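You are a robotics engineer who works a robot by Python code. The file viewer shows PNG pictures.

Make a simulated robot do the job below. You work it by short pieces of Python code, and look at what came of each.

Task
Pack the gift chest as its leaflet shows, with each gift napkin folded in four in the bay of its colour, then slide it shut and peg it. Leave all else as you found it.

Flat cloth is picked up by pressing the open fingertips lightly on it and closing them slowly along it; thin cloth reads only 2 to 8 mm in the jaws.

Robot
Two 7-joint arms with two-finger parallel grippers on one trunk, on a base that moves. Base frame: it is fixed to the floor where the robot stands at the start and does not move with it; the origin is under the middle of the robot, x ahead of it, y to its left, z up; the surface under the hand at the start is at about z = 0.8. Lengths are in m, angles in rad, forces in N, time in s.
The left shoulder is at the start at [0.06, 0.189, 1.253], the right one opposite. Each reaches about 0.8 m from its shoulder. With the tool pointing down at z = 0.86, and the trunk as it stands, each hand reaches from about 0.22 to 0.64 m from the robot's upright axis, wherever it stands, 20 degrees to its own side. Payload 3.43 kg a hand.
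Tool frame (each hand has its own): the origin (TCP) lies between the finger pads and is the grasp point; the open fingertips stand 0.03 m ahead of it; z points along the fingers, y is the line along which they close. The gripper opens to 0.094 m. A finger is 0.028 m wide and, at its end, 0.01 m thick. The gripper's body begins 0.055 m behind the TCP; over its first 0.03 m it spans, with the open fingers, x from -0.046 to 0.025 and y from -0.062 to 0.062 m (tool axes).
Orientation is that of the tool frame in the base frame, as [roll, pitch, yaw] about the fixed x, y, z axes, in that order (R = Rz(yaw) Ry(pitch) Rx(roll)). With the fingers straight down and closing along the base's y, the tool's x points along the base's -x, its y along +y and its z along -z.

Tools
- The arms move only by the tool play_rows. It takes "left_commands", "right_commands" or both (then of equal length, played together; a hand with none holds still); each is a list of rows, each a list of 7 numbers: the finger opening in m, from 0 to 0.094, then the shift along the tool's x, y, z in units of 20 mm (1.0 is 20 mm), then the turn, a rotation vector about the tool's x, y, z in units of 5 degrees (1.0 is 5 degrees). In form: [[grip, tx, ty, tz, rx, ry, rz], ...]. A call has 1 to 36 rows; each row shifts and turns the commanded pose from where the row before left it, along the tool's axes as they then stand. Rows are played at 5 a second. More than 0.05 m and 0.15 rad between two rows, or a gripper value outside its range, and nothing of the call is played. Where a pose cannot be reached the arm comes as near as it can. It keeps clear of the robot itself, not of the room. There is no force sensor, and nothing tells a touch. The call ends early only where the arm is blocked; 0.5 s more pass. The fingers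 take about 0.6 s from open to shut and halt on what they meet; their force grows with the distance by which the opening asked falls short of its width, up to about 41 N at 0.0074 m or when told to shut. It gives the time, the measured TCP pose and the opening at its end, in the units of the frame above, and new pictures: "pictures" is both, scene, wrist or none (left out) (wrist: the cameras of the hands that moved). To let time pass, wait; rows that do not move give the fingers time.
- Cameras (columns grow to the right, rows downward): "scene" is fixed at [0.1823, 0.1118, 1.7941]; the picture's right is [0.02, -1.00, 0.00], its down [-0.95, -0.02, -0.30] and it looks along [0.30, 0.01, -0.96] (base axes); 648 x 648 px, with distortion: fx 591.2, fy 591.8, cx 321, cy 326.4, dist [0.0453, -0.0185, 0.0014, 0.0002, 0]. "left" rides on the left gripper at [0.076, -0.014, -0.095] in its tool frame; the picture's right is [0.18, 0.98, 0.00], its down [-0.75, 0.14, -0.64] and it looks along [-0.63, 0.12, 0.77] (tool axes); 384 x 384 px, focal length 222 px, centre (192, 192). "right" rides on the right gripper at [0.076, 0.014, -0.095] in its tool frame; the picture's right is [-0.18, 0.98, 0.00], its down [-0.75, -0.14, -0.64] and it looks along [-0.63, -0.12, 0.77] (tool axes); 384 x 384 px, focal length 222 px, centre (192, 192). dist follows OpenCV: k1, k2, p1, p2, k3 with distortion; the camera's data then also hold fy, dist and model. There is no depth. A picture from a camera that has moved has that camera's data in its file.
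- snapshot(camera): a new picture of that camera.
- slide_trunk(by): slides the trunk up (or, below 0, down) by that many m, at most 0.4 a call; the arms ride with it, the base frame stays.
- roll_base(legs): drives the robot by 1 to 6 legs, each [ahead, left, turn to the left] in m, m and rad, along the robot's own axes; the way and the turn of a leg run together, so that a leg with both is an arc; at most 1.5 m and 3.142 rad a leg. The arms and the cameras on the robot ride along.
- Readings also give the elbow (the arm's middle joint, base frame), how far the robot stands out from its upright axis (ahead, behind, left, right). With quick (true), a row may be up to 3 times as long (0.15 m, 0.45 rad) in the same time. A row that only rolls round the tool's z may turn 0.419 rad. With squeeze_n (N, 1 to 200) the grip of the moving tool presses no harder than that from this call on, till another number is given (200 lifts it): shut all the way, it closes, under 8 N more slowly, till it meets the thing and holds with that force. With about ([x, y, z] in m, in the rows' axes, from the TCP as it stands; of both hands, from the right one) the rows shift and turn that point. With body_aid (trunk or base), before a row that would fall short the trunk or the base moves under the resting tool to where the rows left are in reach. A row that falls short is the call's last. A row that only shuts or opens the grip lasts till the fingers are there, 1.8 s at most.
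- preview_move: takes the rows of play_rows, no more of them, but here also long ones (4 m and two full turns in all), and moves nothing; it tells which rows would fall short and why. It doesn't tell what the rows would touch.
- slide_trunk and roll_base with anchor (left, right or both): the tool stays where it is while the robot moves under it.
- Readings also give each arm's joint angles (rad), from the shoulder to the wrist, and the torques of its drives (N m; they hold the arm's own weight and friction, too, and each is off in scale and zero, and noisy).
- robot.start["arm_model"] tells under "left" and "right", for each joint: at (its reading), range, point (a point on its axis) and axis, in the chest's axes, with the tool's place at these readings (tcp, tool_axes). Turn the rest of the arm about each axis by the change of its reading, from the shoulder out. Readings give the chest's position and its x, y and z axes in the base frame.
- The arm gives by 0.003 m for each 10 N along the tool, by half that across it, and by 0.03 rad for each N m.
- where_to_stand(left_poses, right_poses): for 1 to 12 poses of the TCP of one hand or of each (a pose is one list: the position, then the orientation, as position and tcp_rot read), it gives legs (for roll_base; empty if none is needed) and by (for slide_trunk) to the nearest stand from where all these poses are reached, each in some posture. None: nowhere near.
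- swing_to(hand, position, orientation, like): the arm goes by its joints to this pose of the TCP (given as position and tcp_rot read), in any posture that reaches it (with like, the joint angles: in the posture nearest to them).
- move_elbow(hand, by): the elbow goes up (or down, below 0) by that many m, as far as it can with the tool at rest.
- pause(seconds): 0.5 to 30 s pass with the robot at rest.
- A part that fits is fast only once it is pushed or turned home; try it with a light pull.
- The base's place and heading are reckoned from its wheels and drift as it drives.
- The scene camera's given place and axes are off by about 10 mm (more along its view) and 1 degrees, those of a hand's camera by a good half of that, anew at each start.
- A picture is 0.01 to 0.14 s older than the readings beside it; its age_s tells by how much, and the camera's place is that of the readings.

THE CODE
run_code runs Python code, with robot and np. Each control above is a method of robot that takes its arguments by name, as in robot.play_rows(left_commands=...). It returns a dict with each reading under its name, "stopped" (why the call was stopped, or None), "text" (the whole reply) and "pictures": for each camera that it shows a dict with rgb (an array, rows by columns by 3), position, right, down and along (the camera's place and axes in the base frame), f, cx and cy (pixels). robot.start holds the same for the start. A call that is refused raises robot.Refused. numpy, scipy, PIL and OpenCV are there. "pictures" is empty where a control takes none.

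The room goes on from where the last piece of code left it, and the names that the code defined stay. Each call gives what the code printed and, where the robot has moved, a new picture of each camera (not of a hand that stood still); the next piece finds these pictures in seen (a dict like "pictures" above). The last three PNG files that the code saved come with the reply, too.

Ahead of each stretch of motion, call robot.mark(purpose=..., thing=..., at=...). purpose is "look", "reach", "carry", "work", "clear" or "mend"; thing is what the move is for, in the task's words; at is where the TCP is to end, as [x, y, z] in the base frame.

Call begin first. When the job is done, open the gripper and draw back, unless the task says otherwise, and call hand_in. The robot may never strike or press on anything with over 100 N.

Request:
begin()

```text
The code runs in /workdir/runs/start0.
clock: 0.0
left_position: [0.4075, 0.0762, 1.0581]
left_tcp_rot: [-3.14, -0.002, 3.141]
left_width: 0.094
left_joint angles: [-0.314, 0.403, 0.401, 1.827, 0.0, 0.508, 0.314]
left_joint torques: [-0.65, -10.48, -8.78, -2.31, 0.04, -0.09, -0.02]
left_elbow: [0.2507, 0.1246, 1.4838]
right_position: [0.3415, -0.2335, 0.9922]
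right_tcp_rot: [3.141, -0.003, 3.141]
right_width: 0.0941
right_joint angles: [0.157, 0.473, 0.445, 2.115, 0.0, 0.108, -0.157]
right_joint torques: [-0.77, -8.16, -7.57, -2.53, -0.17, -0.08, -0.07]
right_elbow: [0.2765, -0.2225, 1.4615]
trunk travel left (down, up): [-0.825, 0.165]
robot x, y, heading: [-0.0006, -0.0001, 0.0]
stands out: [0.458, 0.23, 0.271, 0.296]
chest position: [0.0016, -0.0, 1.2528]
chest axes: [[1.0, 0.0, -0.0016], [0.0, 1.0, 0.0005], [0.0016, -0.0005, 1.0]]
at 0 s; pictures: scene, right, left
```

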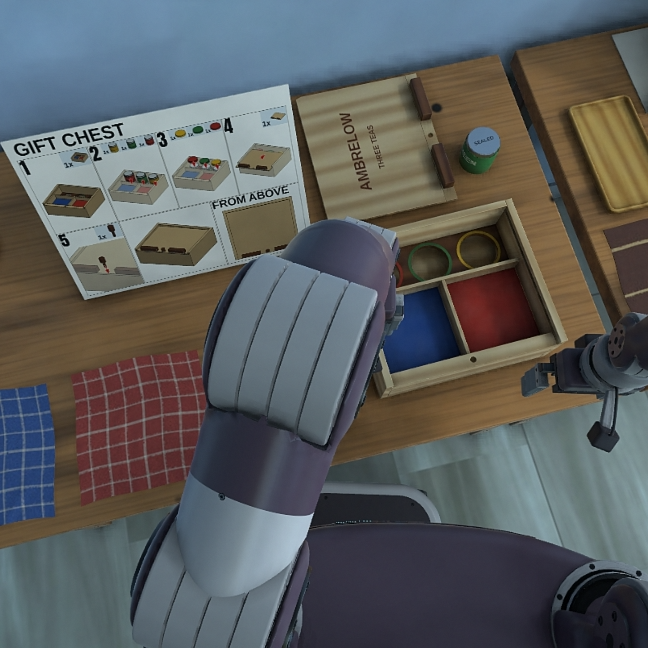

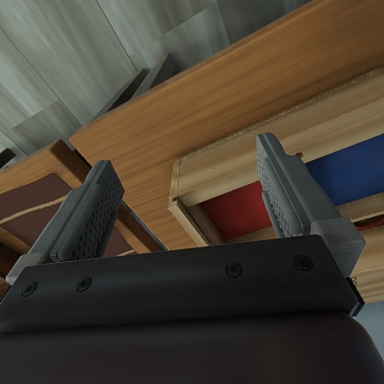

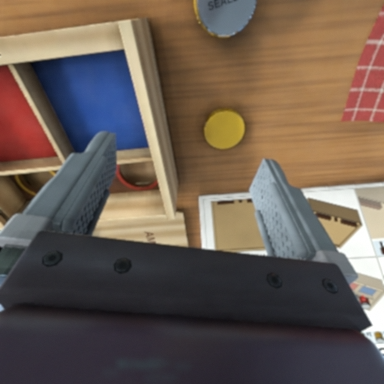

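```python
from PIL import Image
import cv2
print(robot.start.keys())
for k,v in robot.start['pictures'].items():
    print(k,{a:b for a,b in v.items() if a!='rgb'})
print(robot.start['arm_model'])
sc=robot.start['pictures']['scene']['rgb']
def crop(img,x0,y0,x1,y1,s,name):
    im=Image.fromarray(img[y0:y1,x0:x1]).resize((int((x1-x0)*s),int((y1-y0)*s)),Image.LANCZOS)
    im.save(name)
crop(sc,0,70,330,310,4,'a.png')
crop(sc,280,40,648,420,3,'b.png')
crop(robot.start['pictures']['left']['rgb'],0,0,384,384,3,'c.png')
```

```text
dict_keys(['stopped', 'text', 'clock', 'left_position', 'left_tcp_rot', 'left_width', 'left_joint angles', 'left_joint torques', 'left_elbow', 'right_position', 'right_tcp_rot', 'right_width', 'right_joint angles', 'right_joint torques', 'right_elbow', 'trunk travel left (down, up)', 'robot x, y, heading', 'stands out', 'chest position', 'chest axes', 'pictures', 'arm_model'])
scene {'position': array([0.1823, 0.1118, 1.7941]), 'right': array([ 0.0238, -0.9997,  0.    ]), 'down': array([-0.955 , -0.0228, -0.2958]), 'along': array([ 0.2957,  0.007 , -0.9553]), 'f': 591.2, 'cx': 321.0, 'cy': 326.4, 'fy': 591.8, 'dist': array([ 0.0453, -0.0185,  0.0014,  0.0002,  0.    ]), 'model': 'radial', 'age_s': 0.102}
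right {'position': array([ 0.2664, -0.2194,  1.0856]), 'right': array([ 1.857e-01,  9.826e-01, -1.000e-04]), 'down': array([ 0.7538, -0.1424,  0.6415]), 'along': array([ 0.6304, -0.1192, -0.7671]), 'f': 221.8, 'cx': 192.0, 'cy': 192.0, 'age_s': 0.095}
left {'position': array([0.3297, 0.0599, 1.1544]), 'right': array([-1.841e-01,  9.829e-01,  6.000e-04]), 'down': array([0.7533, 0.1407, 0.6425]), 'along': array([ 0.6314,  0.1187, -0.7663]), 'f': 221.8, 'cx': 192.0, 'cy': 192.0, 'age_s': 0.084}
{'left': {'at': [-0.31381, 0.40282, 0.40177, 1.82823, -0.00035, 0.50824, 0.31416], 'range': [[-2.25147, 2.25147], [-0.31416, 2.70526], [-0.45379, 1.65806], [0.03491, 2.56563], [-2.86234, 2.86234], [-2.00713, 0.95993], [-3.00197, 3.00197]], 'point': [[0.0582, 0.1894, -0.0996], [0.0581, 0.1894, 0.0004], [0.117, 0.1703, 0.1466], [0.2486, 0.1276, 0.2319], [0.3176, 0.1052, 0.1733], [0.403, 0.0775, 0.0128], [0.4032, 0.0775, -0.0572]], 'axis': [[-0.0016, 0.0005, 1.0], [0.3087, 0.9512, 0.0], [0.3087, 0.9512, 0.0], [0.3087, 0.9512, 0.0], [-0.4647, 0.1508, 0.8726], [0.3091, 0.951, 0.0002], [-0.0021, 0.0005, 1.0]], 'slides': [False, False, False, False, False, False, False], 'tcp': [0.4035, 0.0774, -0.1922], 'tool_axes': [[-1.0, 0.0001, -0.0021], [0.0001, 1.0, -0.0005], [0.0021, -0.0005, -1.0]]}, 'right': {'at': [0.15708, 0.47246, 0.44523, 2.11464, 0.0007, 0.10891, -0.1576], 'range': [[-2.25147, 2.25147], [-0.31416, 2.70526], [-0.45379, 1.65806], [0.03491, 2.56563], [-2.86234, 2.86234], [-2.00713, 0.95993], [-3.00197, 3.00197]], 'point': [[0.0582, -0.1883, -0.0994], [0.0581, -0.1882, 0.0006], [0.1292, -0.1994, 0.1421], [0.2744, -0.2224, 0.2112], [0.3179, -0.2293, 0.1291], [0.338, -0.2325, -0.0537], [0.3382, -0.2326, -0.1237]], 'axis': [[0.0016, -0.0005, -1.0], [0.1564, 0.9877, -0.0002], [0.1564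, 0.9877, -0.0002], [0.1564, 0.9877, -0.0002], [0.1093, -0.0176, -0.9939], [0.157, 0.9876, -0.0002], [0.002, -0.0005, -1.0]], 'slides': [False, False, False, False, False, False, False], 'tcp': [0.3384, -0.2326, -0.2587], 'tool_axes': [[-1.0, 0.0, -0.002], [0.0, 1.0, -0.0005], [0.002, -0.0005, -1.0]]}}
at 0 s; pictures: a.png, b.png, c.png
```

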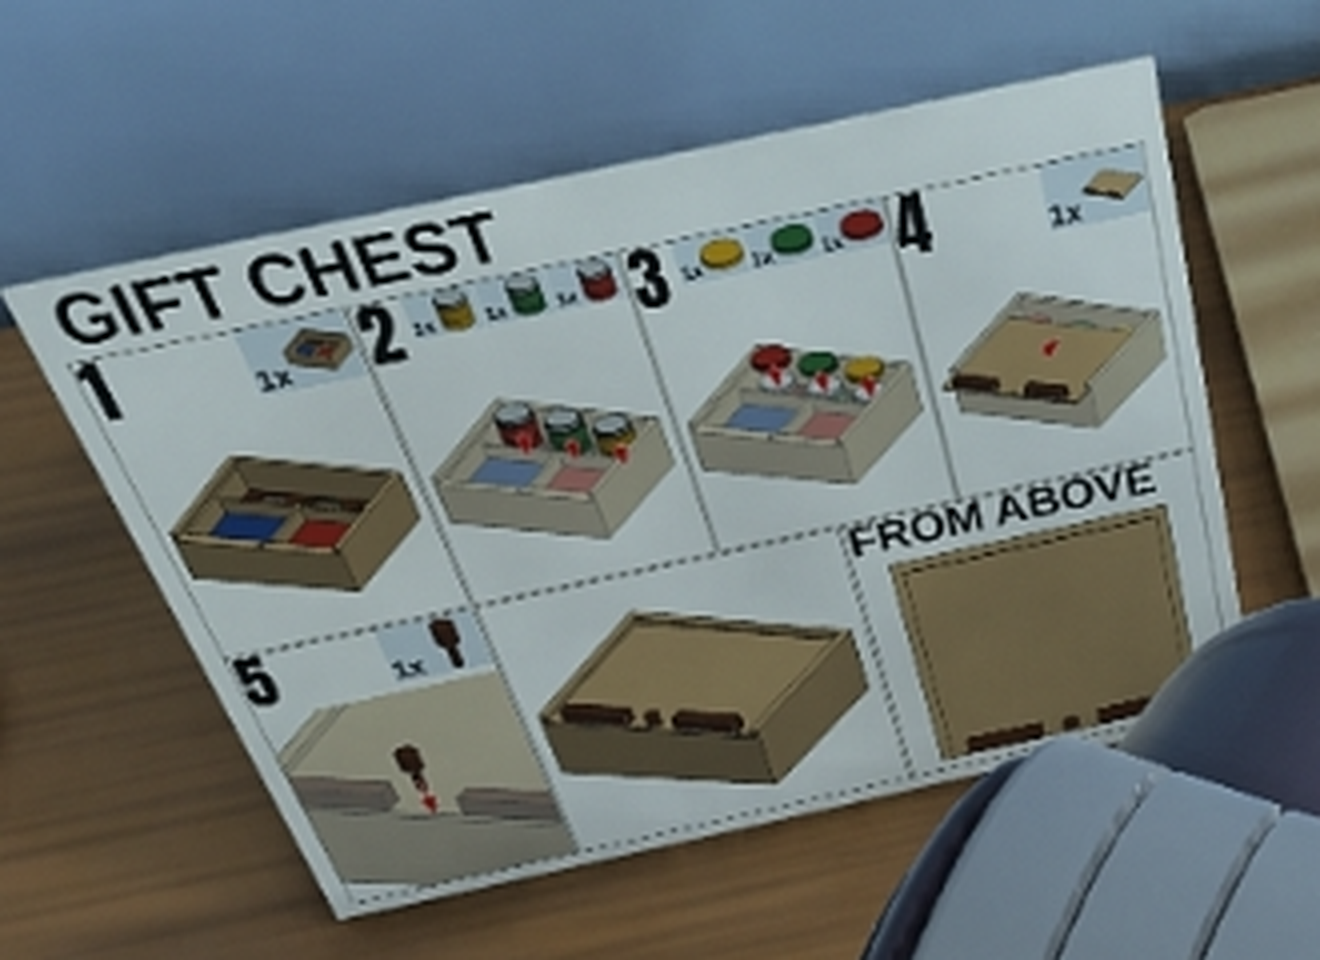

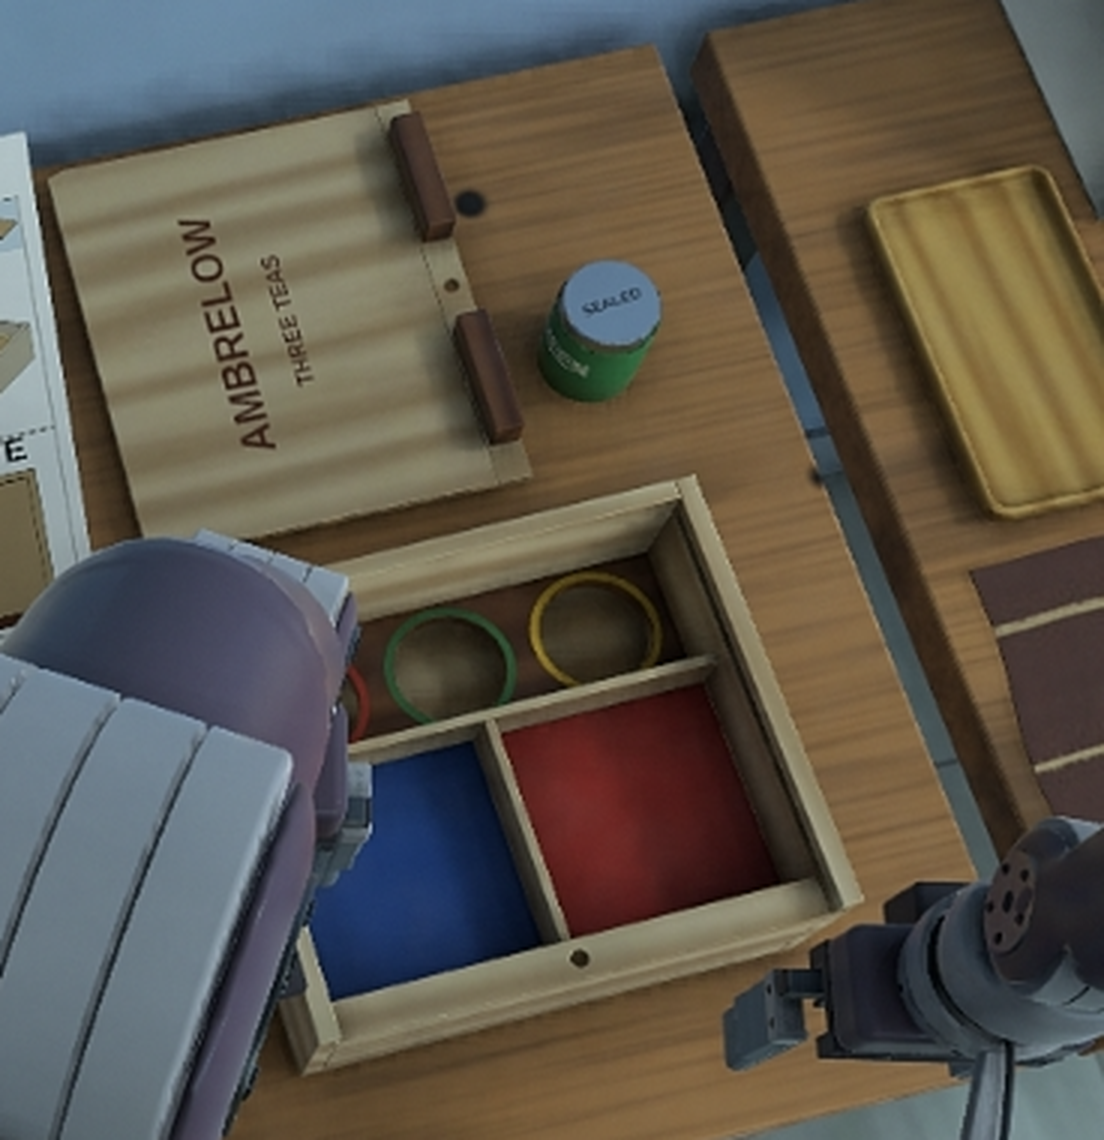

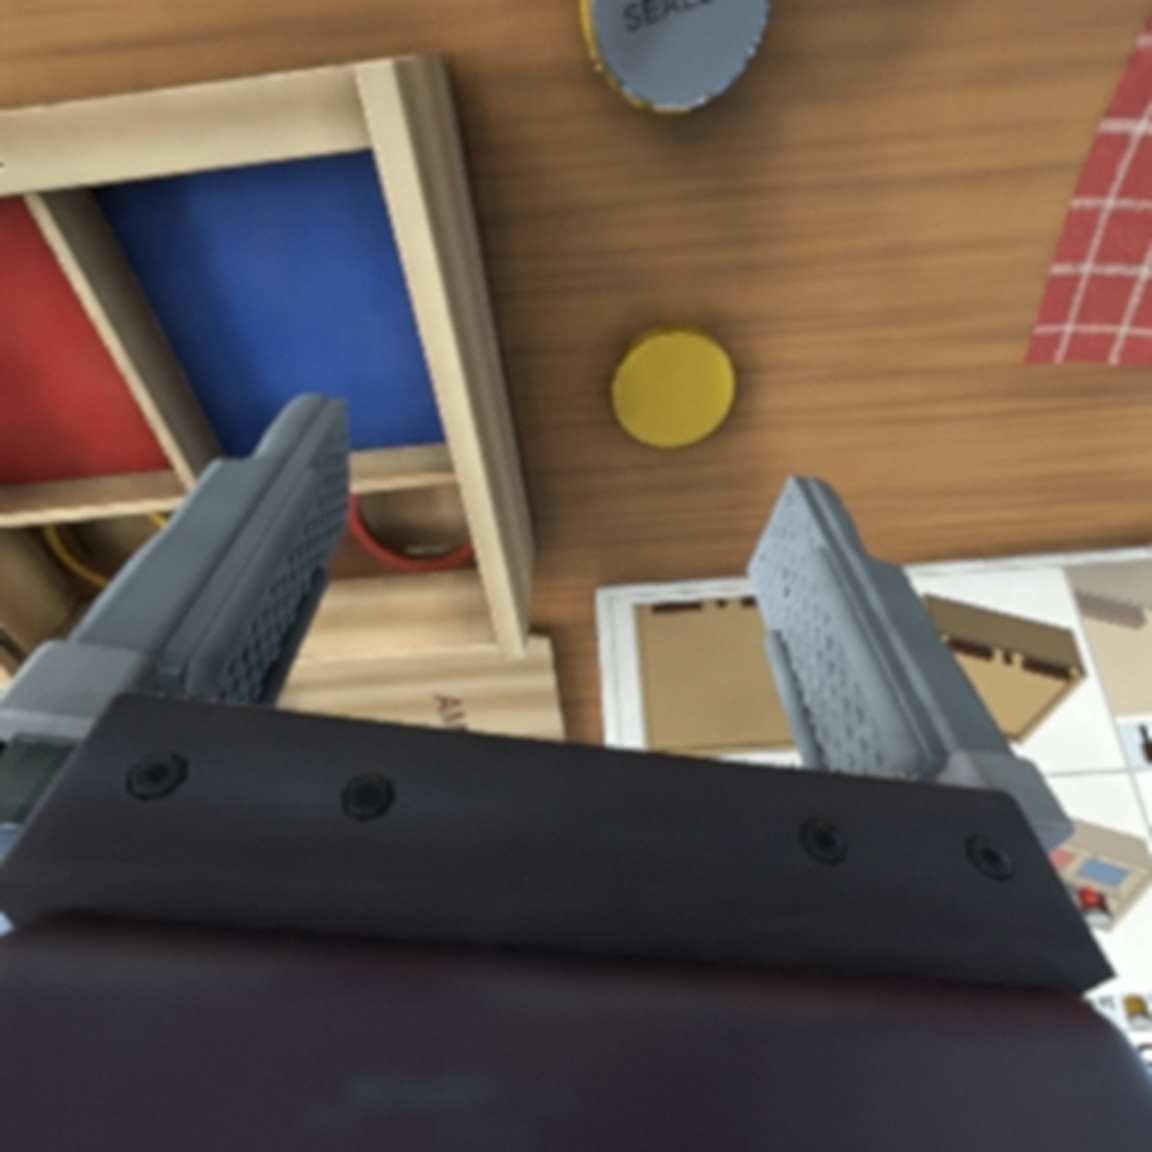

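```python
from scipy.spatial.transform import Rotation as Rot
from PIL import ImageDraw
np.set_printoptions(precision=4,suppress=True,linewidth=150)
def KD(p):
    K=np.array([[p['f'],0,p['cx']],[0,p.get('fy',p['f']),p['cy']],[0,0,1.]])
    return K,np.array(p.get('dist',np.zeros(5)),float)
def Rc(p):
    M=np.array([p['right'],p['down'],p['along']],float).T
    U,S,Vt=np.linalg.svd(M); return U@Vt
def ray(p,u,v):
    K,D=KD(p)
    xy=cv2.undistortPoints(np.array([[[u,v]]],float),K,D)[0,0]
    d=Rc(p)@np.array([xy[0],xy[1],1.]); return np.array(p['position'],float),d/np.linalg.norm(d)
def onz(p,u,v,z):
    o,d=ray(p,u,v); return o+d*(z-o[2])/d[2]
def proj(p,P):
    P=np.atleast_2d(np.array(P,float)); K,D=KD(p)
    Q=(P-np.array(p['position']))@Rc(p)
    uv,_=cv2.projectPoints(Q,np.zeros(3),np.zeros(3),K,D); return uv[:,0,:]
def tri(*obs):
    A=np.zeros((3,3));b=np.zeros(3);R=[]
    for p,u,v in obs:
        o,d=ray(p,u,v); M=np.eye(3)-np.outer(d,d); A+=M;b+=M@o;R.append((M,o))
    P=np.linalg.solve(A,b); return P,[round(float(np.linalg.norm(M@(P-o))),4) for M,o in R]
def topview(p,z,x0,x1,y0,y1,res=0.001,name=None,grid=0.05):
    xs=np.arange(x1,x0,-res); ys=np.arange(y1,y0,-res)
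    X,Y=np.meshgrid(xs,ys,indexing='ij')
    P=np.stack([X.ravel(),Y.ravel(),np.full(X.size,z)],1)
    Q=(P-np.array(p['position']))@Rc(p); K,D=KD(p)
    x=Q[:,0]/Q[:,2];y=Q[:,1]/Q[:,2];r2=x*x+y*y
    k=1+D[0]*r2+D[1]*r2*r2
    xd=x*k+2*D[2]*x*y+D[3]*(r2+2*x*x); yd=y*k+D[2]*(r2+2*y*y)+2*D[3]*x*y
    u=(K[0,0]*xd+K[0,2]).reshape(X.shape).astype(np.float32); v=(K[1,1]*yd+K[1,2]).reshape(X.shape).astype(np.float32)
    u[(Q[:,2]<=0).reshape(X.shape)]=-1
    im=cv2.remap(p['rgb'],u,v,cv2.INTER_CUBIC)
    I=Image.fromarray(im)
    if grid:
        d=ImageDraw.Draw(I,'RGBA')
        for gx in np.arange(np.ceil(x0/grid)*grid,x1,grid):
            r=(x1-gx)/res; d.line([(0,r),(I.width,r)],fill=(255,255,255,70)); d.text((2,r),'%.2f'%gx,fill=(255,255,0,255))
        for gy in np.arange(np.ceil(y0/grid)*grid,y1,grid):
            c=(y1-gy)/res; d.line([(c,0),(c,I.height)],fill=(255,255,255,70)); d.text((c+2,2),'%.2f'%gy,fill=(255,255,0,255))
    if name: I.save(name)
    return im
def zoom(p,x0,y0,x1,y1,s,name,pts=None,grid=0):
    img=p['rgb'] if isinstance(p,dict) else p
    im=Image.fromarray(img[y0:y1,x0:x1]).resize((int((x1-x0)*s),int((y1-y0)*s)),Image.BICUBIC)
    d=ImageDraw.Draw(im,'RGBA')
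    if grid:
        for g in range(-(-x0//grid)*grid,x1,grid):
            c=(g-x0+.5)*s; d.line([(c,0),(c,8)],fill=(255,255,0,255)); d.text((c+2,8),str(g),fill=(255,255,0,255))
        for g in range(-(-y0//grid)*grid,y1,grid):
            c=(g-y0+.5)*s; d.line([(0,c),(8,c)],fill=(255,255,0,255)); d.text((10,c-4),str(g),fill=(255,255,0,255))
    if pts is not None:
        for u,v in np.atleast_2d(pts):
            a,b=(u-x0+.5)*s,(v-y0+.5)*s; d.ellipse([a-1.5,b-1.5,a+1.5,b+1.5],fill=(255,0,255,255))
    im.save(name)
S0=robot.start['pictures']['scene'];L0=robot.start['pictures']['left'];R0=robot.start['pictures']['right']
topview(S0,0.8,0.15,0.95,-0.5,0.75,0.001,'a.png')
topview(L0,0.8,0.3,0.9,-0.3,0.45,0.001,'b.png')
print(tri((S0,199,350),(L0,342,121)))
print(tri((S0,473.3,359.3),(L0,0,55)))
```

```text
(array([0.434 , 0.3291, 0.8019]), [0.0075, 0.0075])
(array([ 0.4057, -0.1186,  0.9016]), [0.0051, 0.0051])
at 0 s; pictures: a.png, b.png
```

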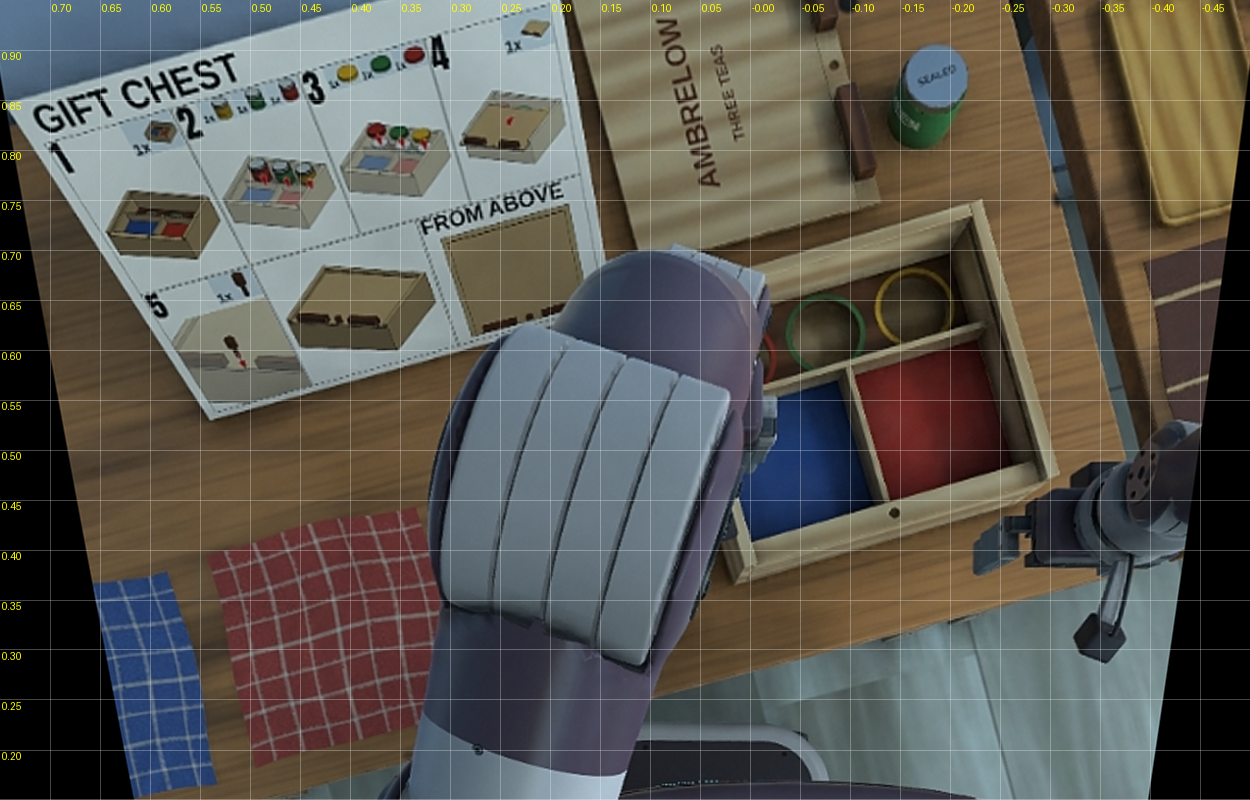

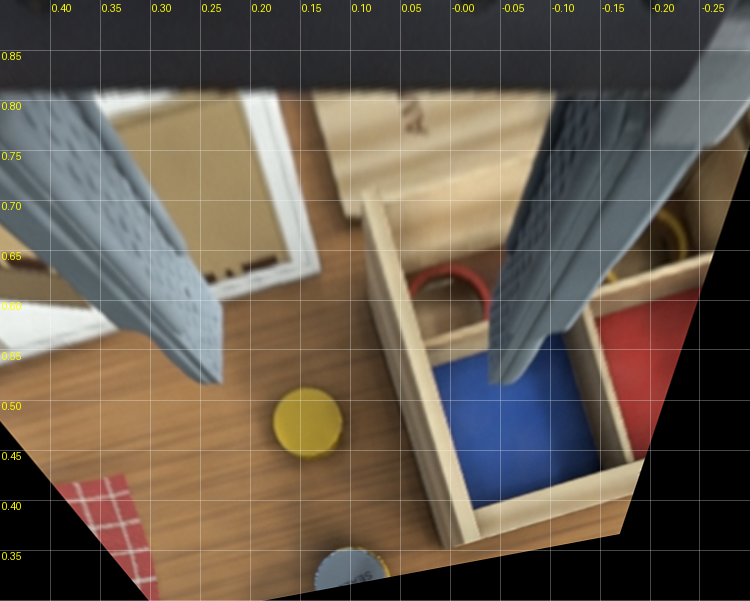

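```python
from scipy.spatial.transform import Slerp
state={'r':robot.start}
def Rrpy(rpy): return Rot.from_euler('xyz',rpy).as_matrix()
def meas(h,r=None):
    r=r or state['r']; return np.array(r[h+'_position'],float),Rrpy(r[h+'_tcp_rot'])
RD=np.diag([-1.,1,-1])
def Rz(d): return Rot.from_euler('z',d,degrees=True).as_matrix()
def Ry(d): return Rot.from_euler('y',d,degrees=True).as_matrix()
def Rx(d): return Rot.from_euler('x',d,degrees=True).as_matrix()
def down(yaw=0,pitch=0,roll=0):
    # pitch>0: fingers lean ahead (away from the hand camera's side)
    return Rz(yaw)@Ry(-pitch)@Rx(roll)@RD
cmd={h:[*meas(h),0.094] for h in('left','right')}
def ang(A,B): return np.linalg.norm(Rot.from_matrix(A.T@B).as_rotvec())
def seg(a,b,v=0.04,w=0.12,n=None,ease=False):
    p0,R0_,g0=a;p1,R1,g1=b
    p1=np.array(p1,float)
    if n is None:
        n=max(1,int(np.ceil(max(np.linalg.norm(p1-p0)/v,ang(R0_,R1)/w)*(1.3 if ease else 1)-1e-9)))
    rv=Rot.from_matrix(R0_.T@R1).as_rotvec();out=[]
    for i in range(1,n+1):
        s=i/n
        if ease: s=0.5*s+0.5*(3*s*s-2*s**3)
        out.append([p0+(p1-p0)*s,R0_@Rot.from_rotvec(rv*s).as_matrix(),g0+(g1-g0)*s])
    return out
def path(h,wps,start=None):
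    a=start or cmd[h];out=[]
    for w in wps:
        p=w.get('p');R=w.get('R');g=w.get('g')
        b=[a[0] if p is None else np.array(p,float),a[1] if R is None else R,a[2] if g is None else g]
        out+=seg(a,b,w.get('v',0.04),w.get('w',0.12),w.get('n'),w.get('ease',False)); a=b
    return out
def torows(a,poses):
    rows=[]
    for b in poses:
        t=a[1].T@(b[0]-a[0]); r=Rot.from_matrix(a[1].T@b[1]).as_rotvec()
        rows.append([float(min(0.094,max(0,b[2])))]+[float(x) for x in t/0.02]+[float(x) for x in np.degrees(r)/5]); a=b
    return rows
def report(r,hs):
    for h in hs:
        p,R=meas(h,r)
        print(h,'p',p,'rpy',np.round(r[h+'_tcp_rot'],3),'w',r[h+'_width'],'err mm',np.round((p-cmd[h][0])*1000,1),'deg',np.round(np.degrees(Rot.from_matrix(R@cmd[h][1].T).as_rotvec()),2))
        print('   q',r[h+'_joint angles'],'tau',r[h+'_joint torques'])
    print('t',r['clock'],'stopped',r['stopped'],'trunk',r['trunk travel left (down, up)'],'base',r['robot x, y, heading'])
LOG=[]
def play(left=None,right=None,pictures='none',quiet=False,**kw):
    P={h:list(x) for h,x in(('left',left),('right',right)) if x}
    n=max(len(x) for x in P.values())
    for h in P: P[h]+=[P[h][-1]]*(n-len(P[h]))
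    i=0
    while i<n:
        j=min(n,i+36)
        a={h+'_commands':torows(cmd[h],P[h][i:j]) for h in P}
        r=robot.play_rows(pictures=pictures if j==n else 'none',**a,**kw)
        state['r']=r
        for h in P: cmd[h]=[P[h][j-1][0].copy(),P[h][j-1][1].copy(),P[h][j-1][2]]
        if r['stopped']:
            print('STOPPED',r['text']); break
        i=j
    if r['pictures']: LOG.append(r)
    if not quiet: report(r,P)
    return r
def prev(left=None,right=None):
    a={h+'_commands':torows(cmd[h],x) for h,x in(('left',left),('right',right)) if x}
    r=robot.preview_move(**a); print(r['text']); return r
pl=path('left',[dict(p=[0.27,0.47,1.10],R=down(14),ease=True)])
prev(left=pl)
```

```text
every row is in reach
at 0 s; pictures: scene
```

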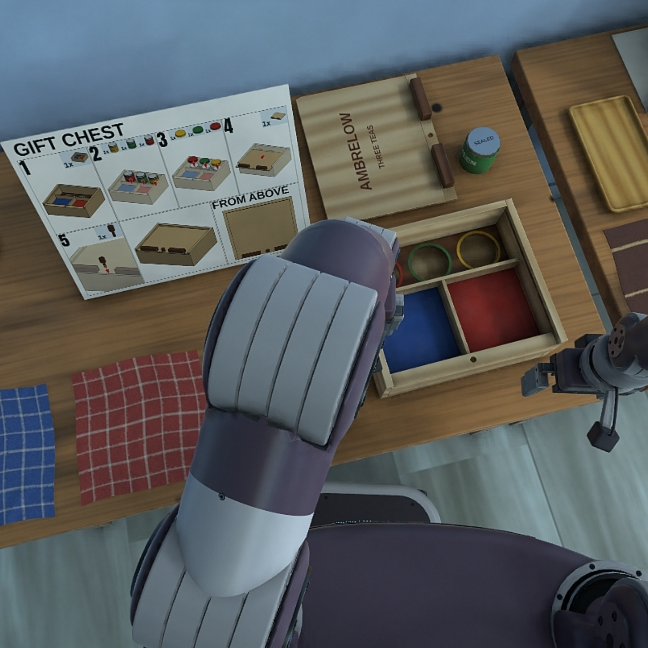

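```python
robot.mark(purpose='look',thing='napkins and parts of the gift chest',at=[0.27,0.47,1.10])
r=play(left=pl,pictures='both')
S1=r['pictures']['scene'];L1=r['pictures']['left']
print({a:b for a,b in S1.items() if a!='rgb'})
zoom(S1,150,200,450,500,4,'a.png',grid=20)
zoom(L1,0,0,384,384,3,'b.png',grid=20)
```

```text
left p [0.2687 0.4705 1.1028] rpy [ 3.139  0.003 -2.898] w 0.094 err mm [-1.3  0.5  2.8] deg [ 0.19 -0.13 -0.04]
   q [0.934, 0.272, 0.375, 1.89, 0.0, 0.597, -0.689] tau [-0.47, -9.45, -8.67, -2.6, -0.01, -0.06, -0.03]
t 3.8 stopped None trunk [-0.825, 0.165] base [-0.0006, -0.0001, 0.0]
{'position': array([0.1823, 0.1118, 1.7941]), 'right': array([ 0.0238, -0.9997,  0.    ]), 'down': array([-0.955 , -0.0228, -0.2958]), 'along': array([ 0.2957,  0.007 , -0.9553]), 'f': 591.2, 'cx': 321.0, 'cy': 326.4, 'fy': 591.8, 'dist': array([ 0.0453, -0.0185,  0.0014,  0.0002,  0.    ]), 'model': 'radial', 'age_s': 0.085}
at 4 s; pictures: scene, left, a.png, b.png
```

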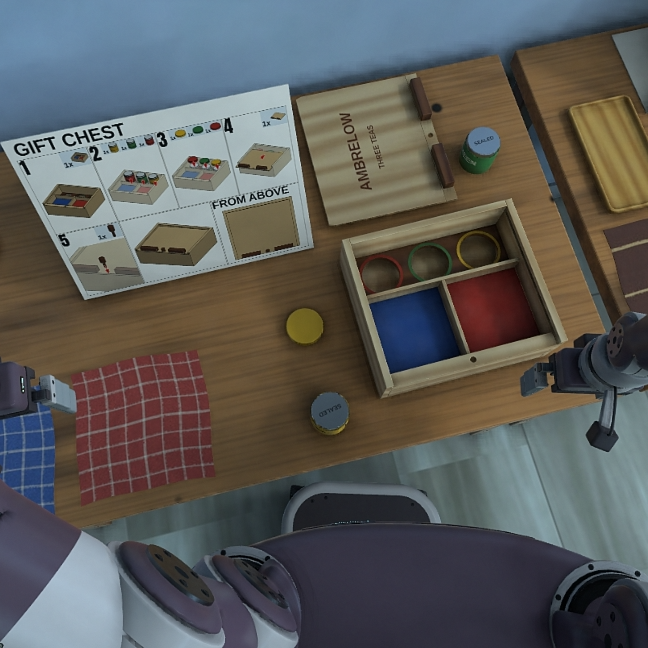

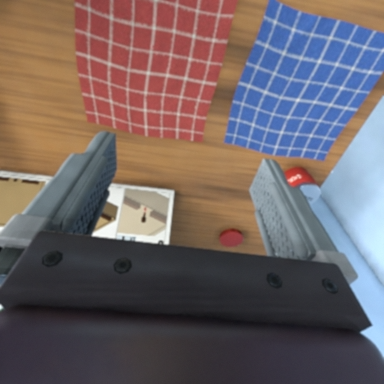

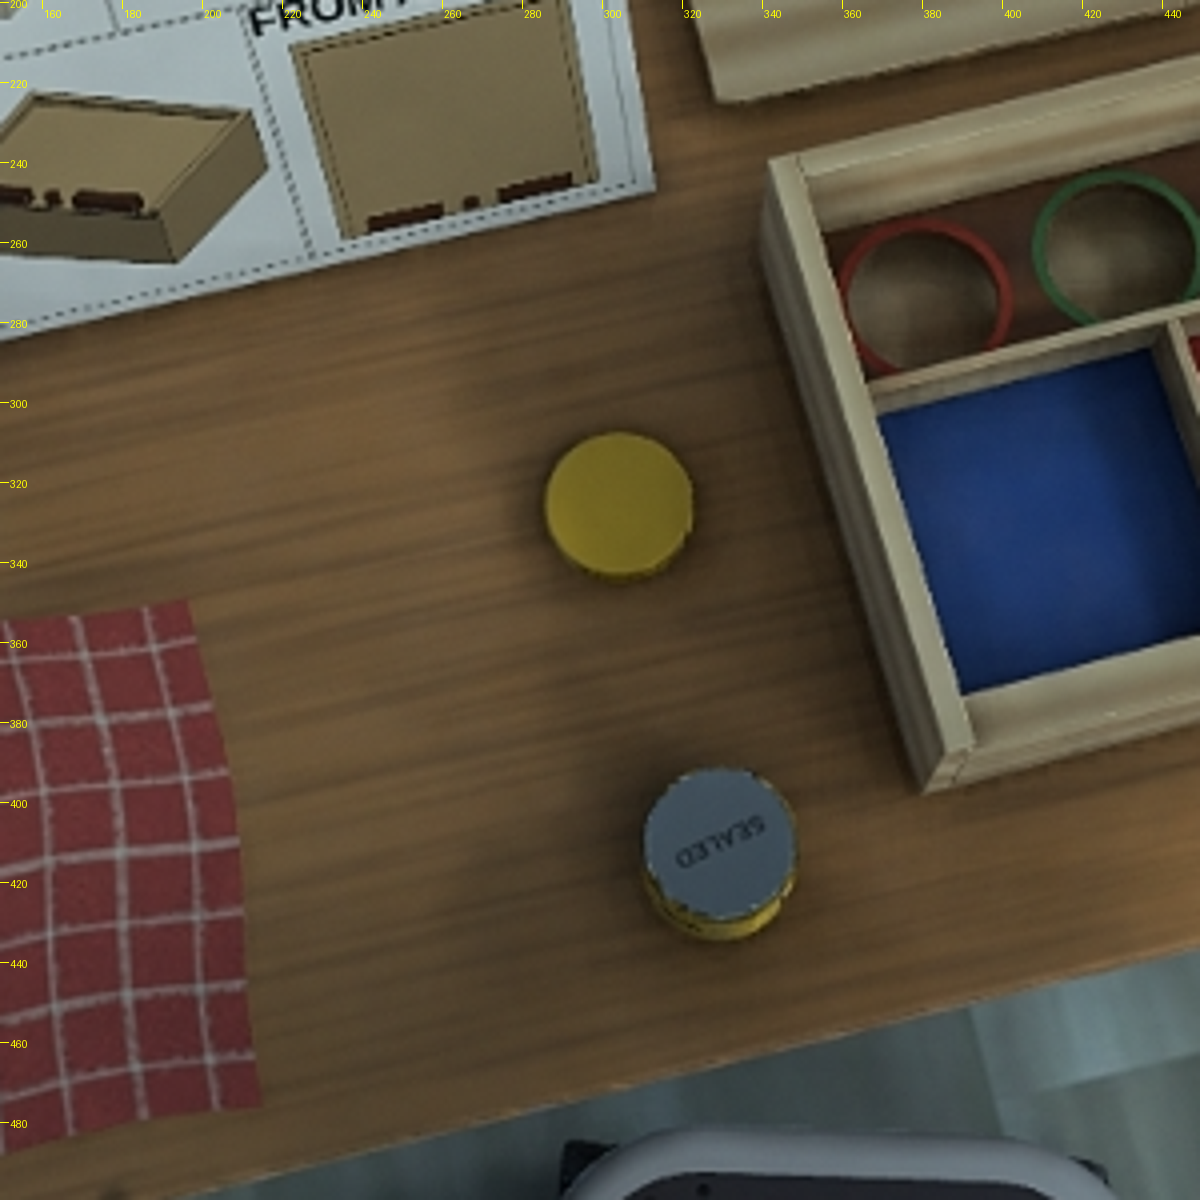

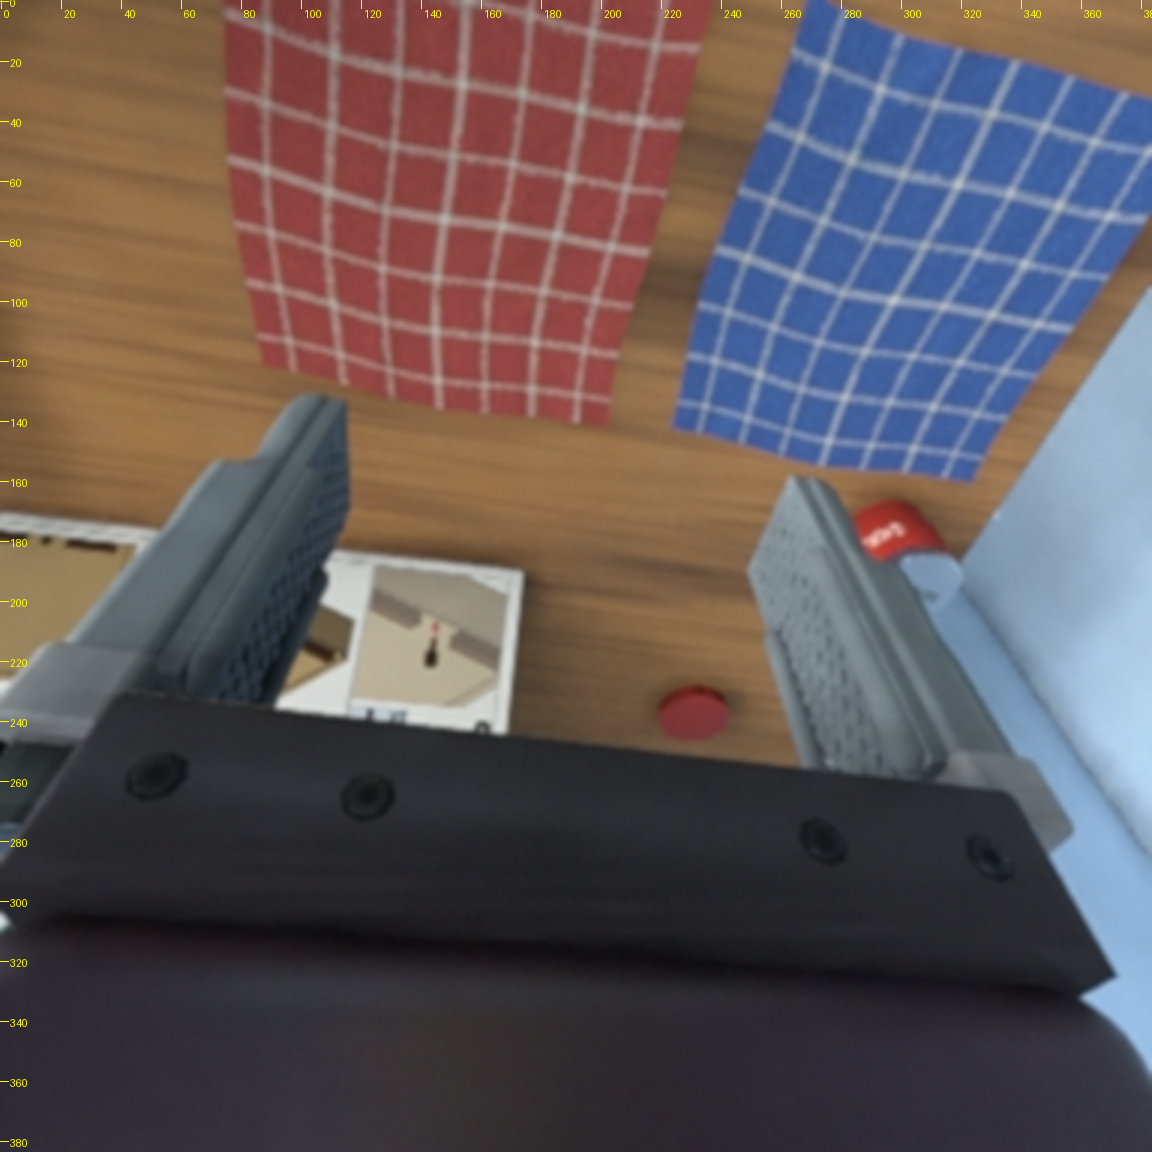

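```python
topview(L1,0.8,0.05,1.0,0.1,1.15,0.001,'a.png')
topview(S1,0.8,0.1,1.1,-0.55,0.8,0.001,'b.png')
zoom(S1,380,20,648,260,5,'c.png',grid=20)
```

```text
at 4 s; pictures: a.png, b.png, c.png
```

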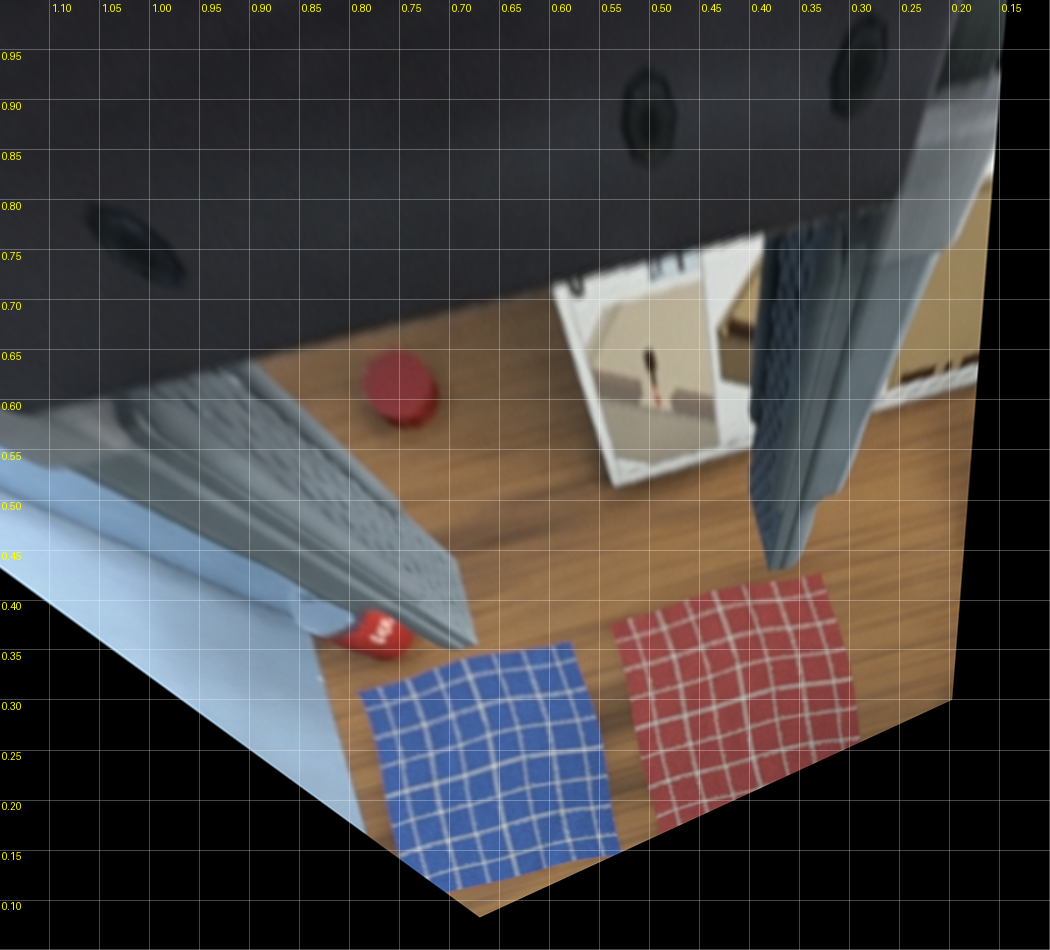

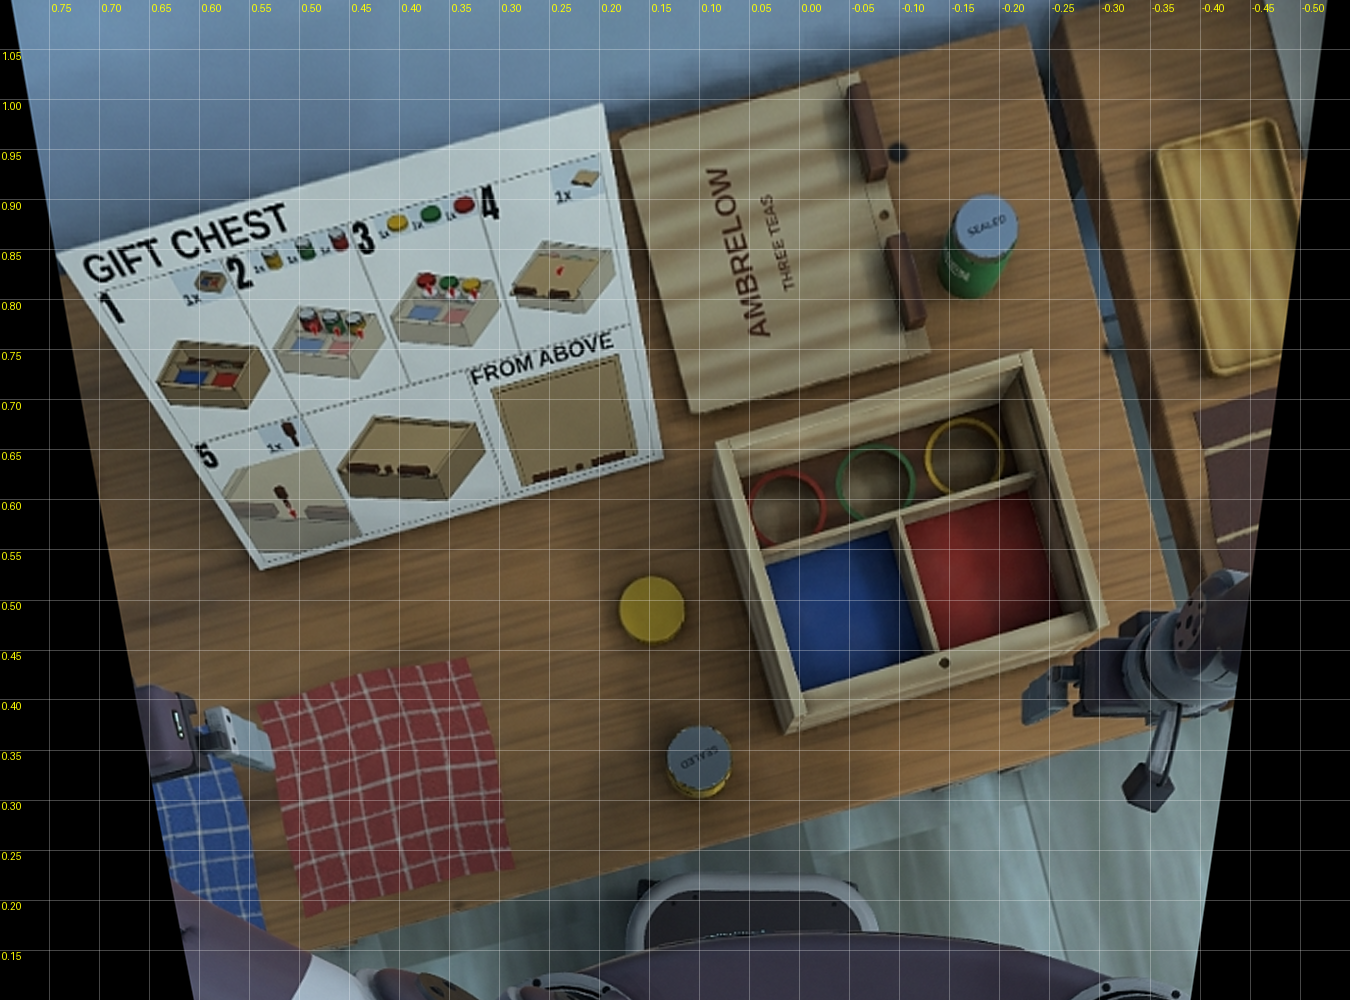

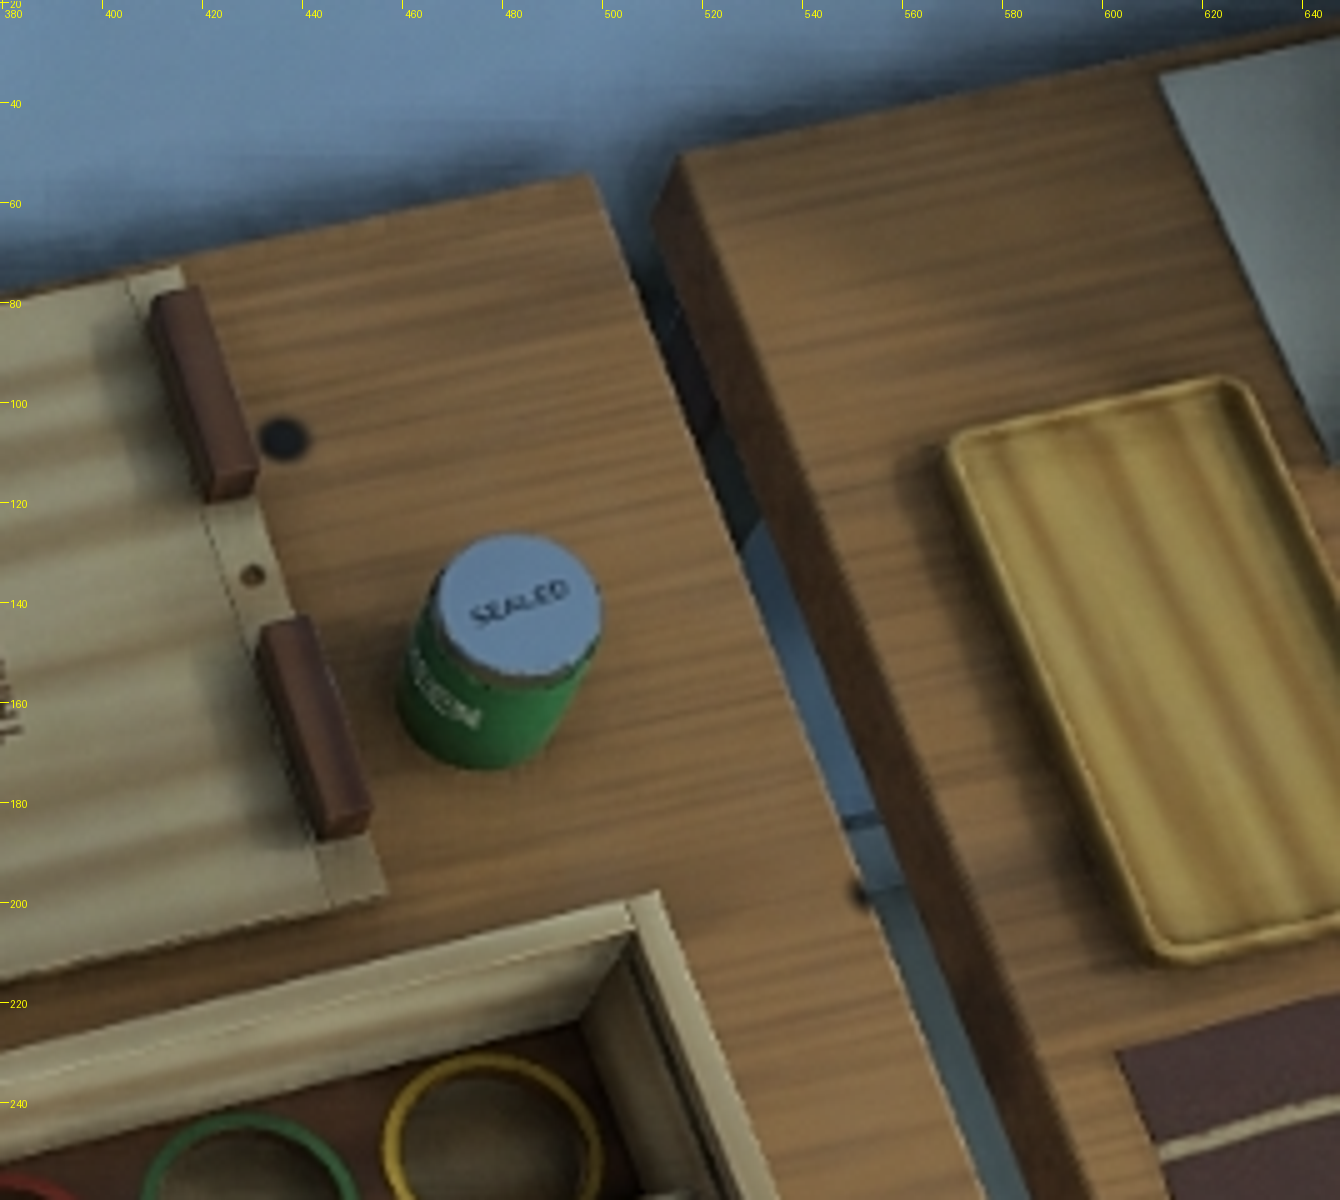

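```python
def pose6(p,R): return [float(x) for x in p]+[float(x) for x in Rot.from_matrix(R).as_euler('xyz')]
def wts(left=None,right=None):
    a={}
    if left: a['left_poses']=[pose6(*x) for x in left]
    if right: a['right_poses']=[pose6(*x) for x in right]
    try:
        r=robot.where_to_stand(**a); print(r['text'])
    except robot.Refused as e: print('ref',e)
for pit in(0,15,30,45):
    print('green',pit); wts(right=[([0.83,-0.17,0.87],down(0,pit))])
for pit in(0,):
    print('lid near'); wts(right=[([0.80,-0.10,0.85],down(15,pit))])
    print('lid far'); wts(right=[([0.94,-0.06,0.85],down(15,pit))])
    print('red cap'); wts(left=[([0.6,0.74,0.83],down(15,pit))])
    print('red tin'); wts(left=[([0.36,0.765,0.87],down(15,pit))])
    print('yellow ring'); wts(right=[([0.63,-0.15,0.9],down(15,pit))])
```

```text
green 0
legs: [[0.3, 0.0, 0.0]]
by: -0.1
green 15
legs: [[0.3, 0.0, 0.0]]
by: 0.0
green 30
legs: [[0.225, 0.0, 0.0]]
by: -0.1
green 45
legs: [[0.225, 0.0, 0.0]]
by: 0.0
lid near
legs: [[0.3, 0.0, 0.0]]
by: -0.1
lid far
legs: [[0.3, 0.0, 0.0], [0.0, 0.0, 0.524]]
by: -0.1
red cap
legs: [[0.225, 0.225, 0.0]]
by: -0.1
red tin
legs: [[0.075, 0.225, 0.0]]
by: 0.0
yellow ring
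legs: [[0.15, 0.0, 0.0]]
by: 0.0
at 4 s; pictures: scene
```

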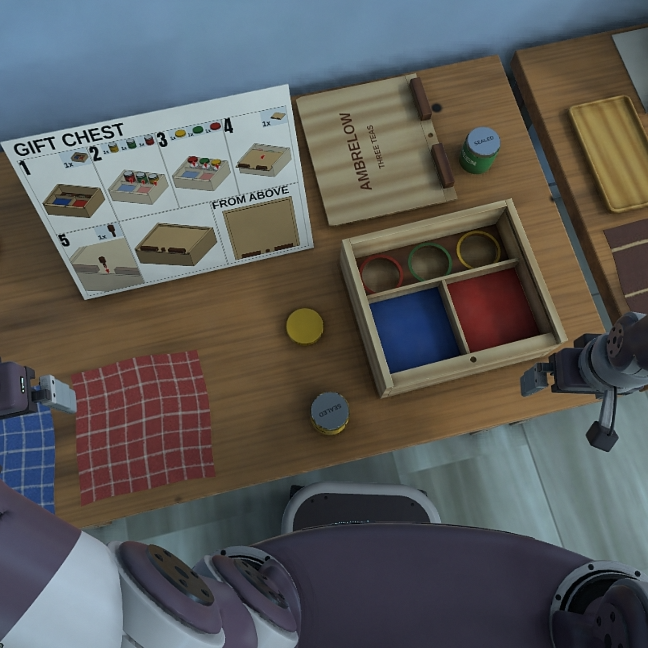

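```python
def prevpose(h,wps,start=None):
    a=cmd[h]; poses=[]
    for p,R in wps: poses.append([np.array(p,float),R,0.094])
    try:
        r=robot.preview_move(**{h+'_commands':torows(a,poses)}); return r
    except robot.Refused as e: return {'text':'REF '+str(e)}
for z in(0.8,0.7):
  for x in(0.25,0.2,0.15,0.1,0.05,0.0):
    r=prevpose('right',[([0.35,-0.1,z],down(0,-45)),([x,0,z],down(0,-70))])
    print(z,x,r['text'])
print(r.keys())
```

```text
0.8 0.25 right hand would fall short: row 1, 2 (row 1: joint 6 at its end (1 is at the shoulder); short by 0.025 m and 0.087 rad; another posture of the arm reaches the last pose; with body_aid the robot looks for a place from which the rows are in reach)
0.8 0.2 right hand would fall short: row 1, 2 (row 1: joint 6 at its end (1 is at the shoulder); short by 0.025 m and 0.087 rad; another posture of the arm reaches the last pose; with body_aid the robot looks for a place from which the rows are in reach)
0.8 0.15 right hand would fall short: row 1, 2 (row 1: joint 6 at its end (1 is at the shoulder); short by 0.025 m and 0.087 rad; another posture of the arm reaches the last pose; with body_aid the robot looks for a place from which the rows are in reach)
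0.8 0.1 right hand would fall short: row 1, 2 (row 1: joint 6 at its end (1 is at the shoulder); short by 0.025 m and 0.087 rad; the last pose is in reach with the trunk moved by -0.05 m; with body_aid the robot looks for a place from which the rows are in reach)
0.8 0.05 right hand would fall short: row 1, 2 (row 1: joint 6 at its end (1 is at the shoulder); short by 0.025 m and 0.087 rad; another posture of the arm reaches the last pose; with body_aid the robot looks for a place from which the rows are in reach)
0.8 0.0 right hand would fall short: row 1, 2 (row 1: joint 6 at its end (1 is at the shoulder); short by 0.025 m and 0.087 rad; the last pose is in reach with the trunk moved by -0.05 m; with body_aid the robot looks for a place from which the rows are in reach)
0.7 0.25 right hand would fall short: row 1, 2 (row 1: joint 6 at its end (1 is at the shoulder); short by 0.048 m and 0.122 rad; the last pose is in reach with the trunk moved by -0.15 m; with body_aid the robot looks for a place from which the rows are in reach)
0.7 0.2 right hand would fall short: row 1, 2 (row 1: joint 6 at its end (1 is at the shoulder); short by 0.048 m and 0.122 rad; the last pose is in reach with the trunk moved by -0.1 m; with body_aid the robot looks for a place from which the rows are in reach)
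0.7 0.15 right hand would fall short: row 1, 2 (row 1: joint 6 at its end (1 is at the shoulder); short by 0.048 m and 0.122 rad; the last pose is in reach with the trunk moved by -0.1 m; with body_aid the robot looks for a place from which the rows are in reach)
0.7 0.1 right hand would fall short: row 1, 2 (row 1: joint 6 at its end (1 is at the shoulder); short by 0.048 m and 0.122 rad; the last pose is in reach with the trunk moved by -0.15 m; with body_aid the robot looks for a place from which the rows are in reach)
0.7 0.05 right hand would fall short: row 1, 2 (row 1: joint 6 at its end (1 is at the shoulder); short by 0.048 m and 0.122 rad; the last pose is in reach with the trunk moved by -0.1 m; with body_aid the robot looks for a place from which the rows are in reach)
0.7 0.0 right hand would fall short: row 1, 2 (row 1: joint 6 at its end (1 is at the shoulder); short by 0.048 m and 0.122 rad; the last pose is in reach with the trunk moved by -0.15 m; with body_aid the robot looks for a place from which the rows are in reach)
dict_keys(['stopped', 'text', 'right hand would fall short', 'pictures'])
at 4 s; pictures: scene
```

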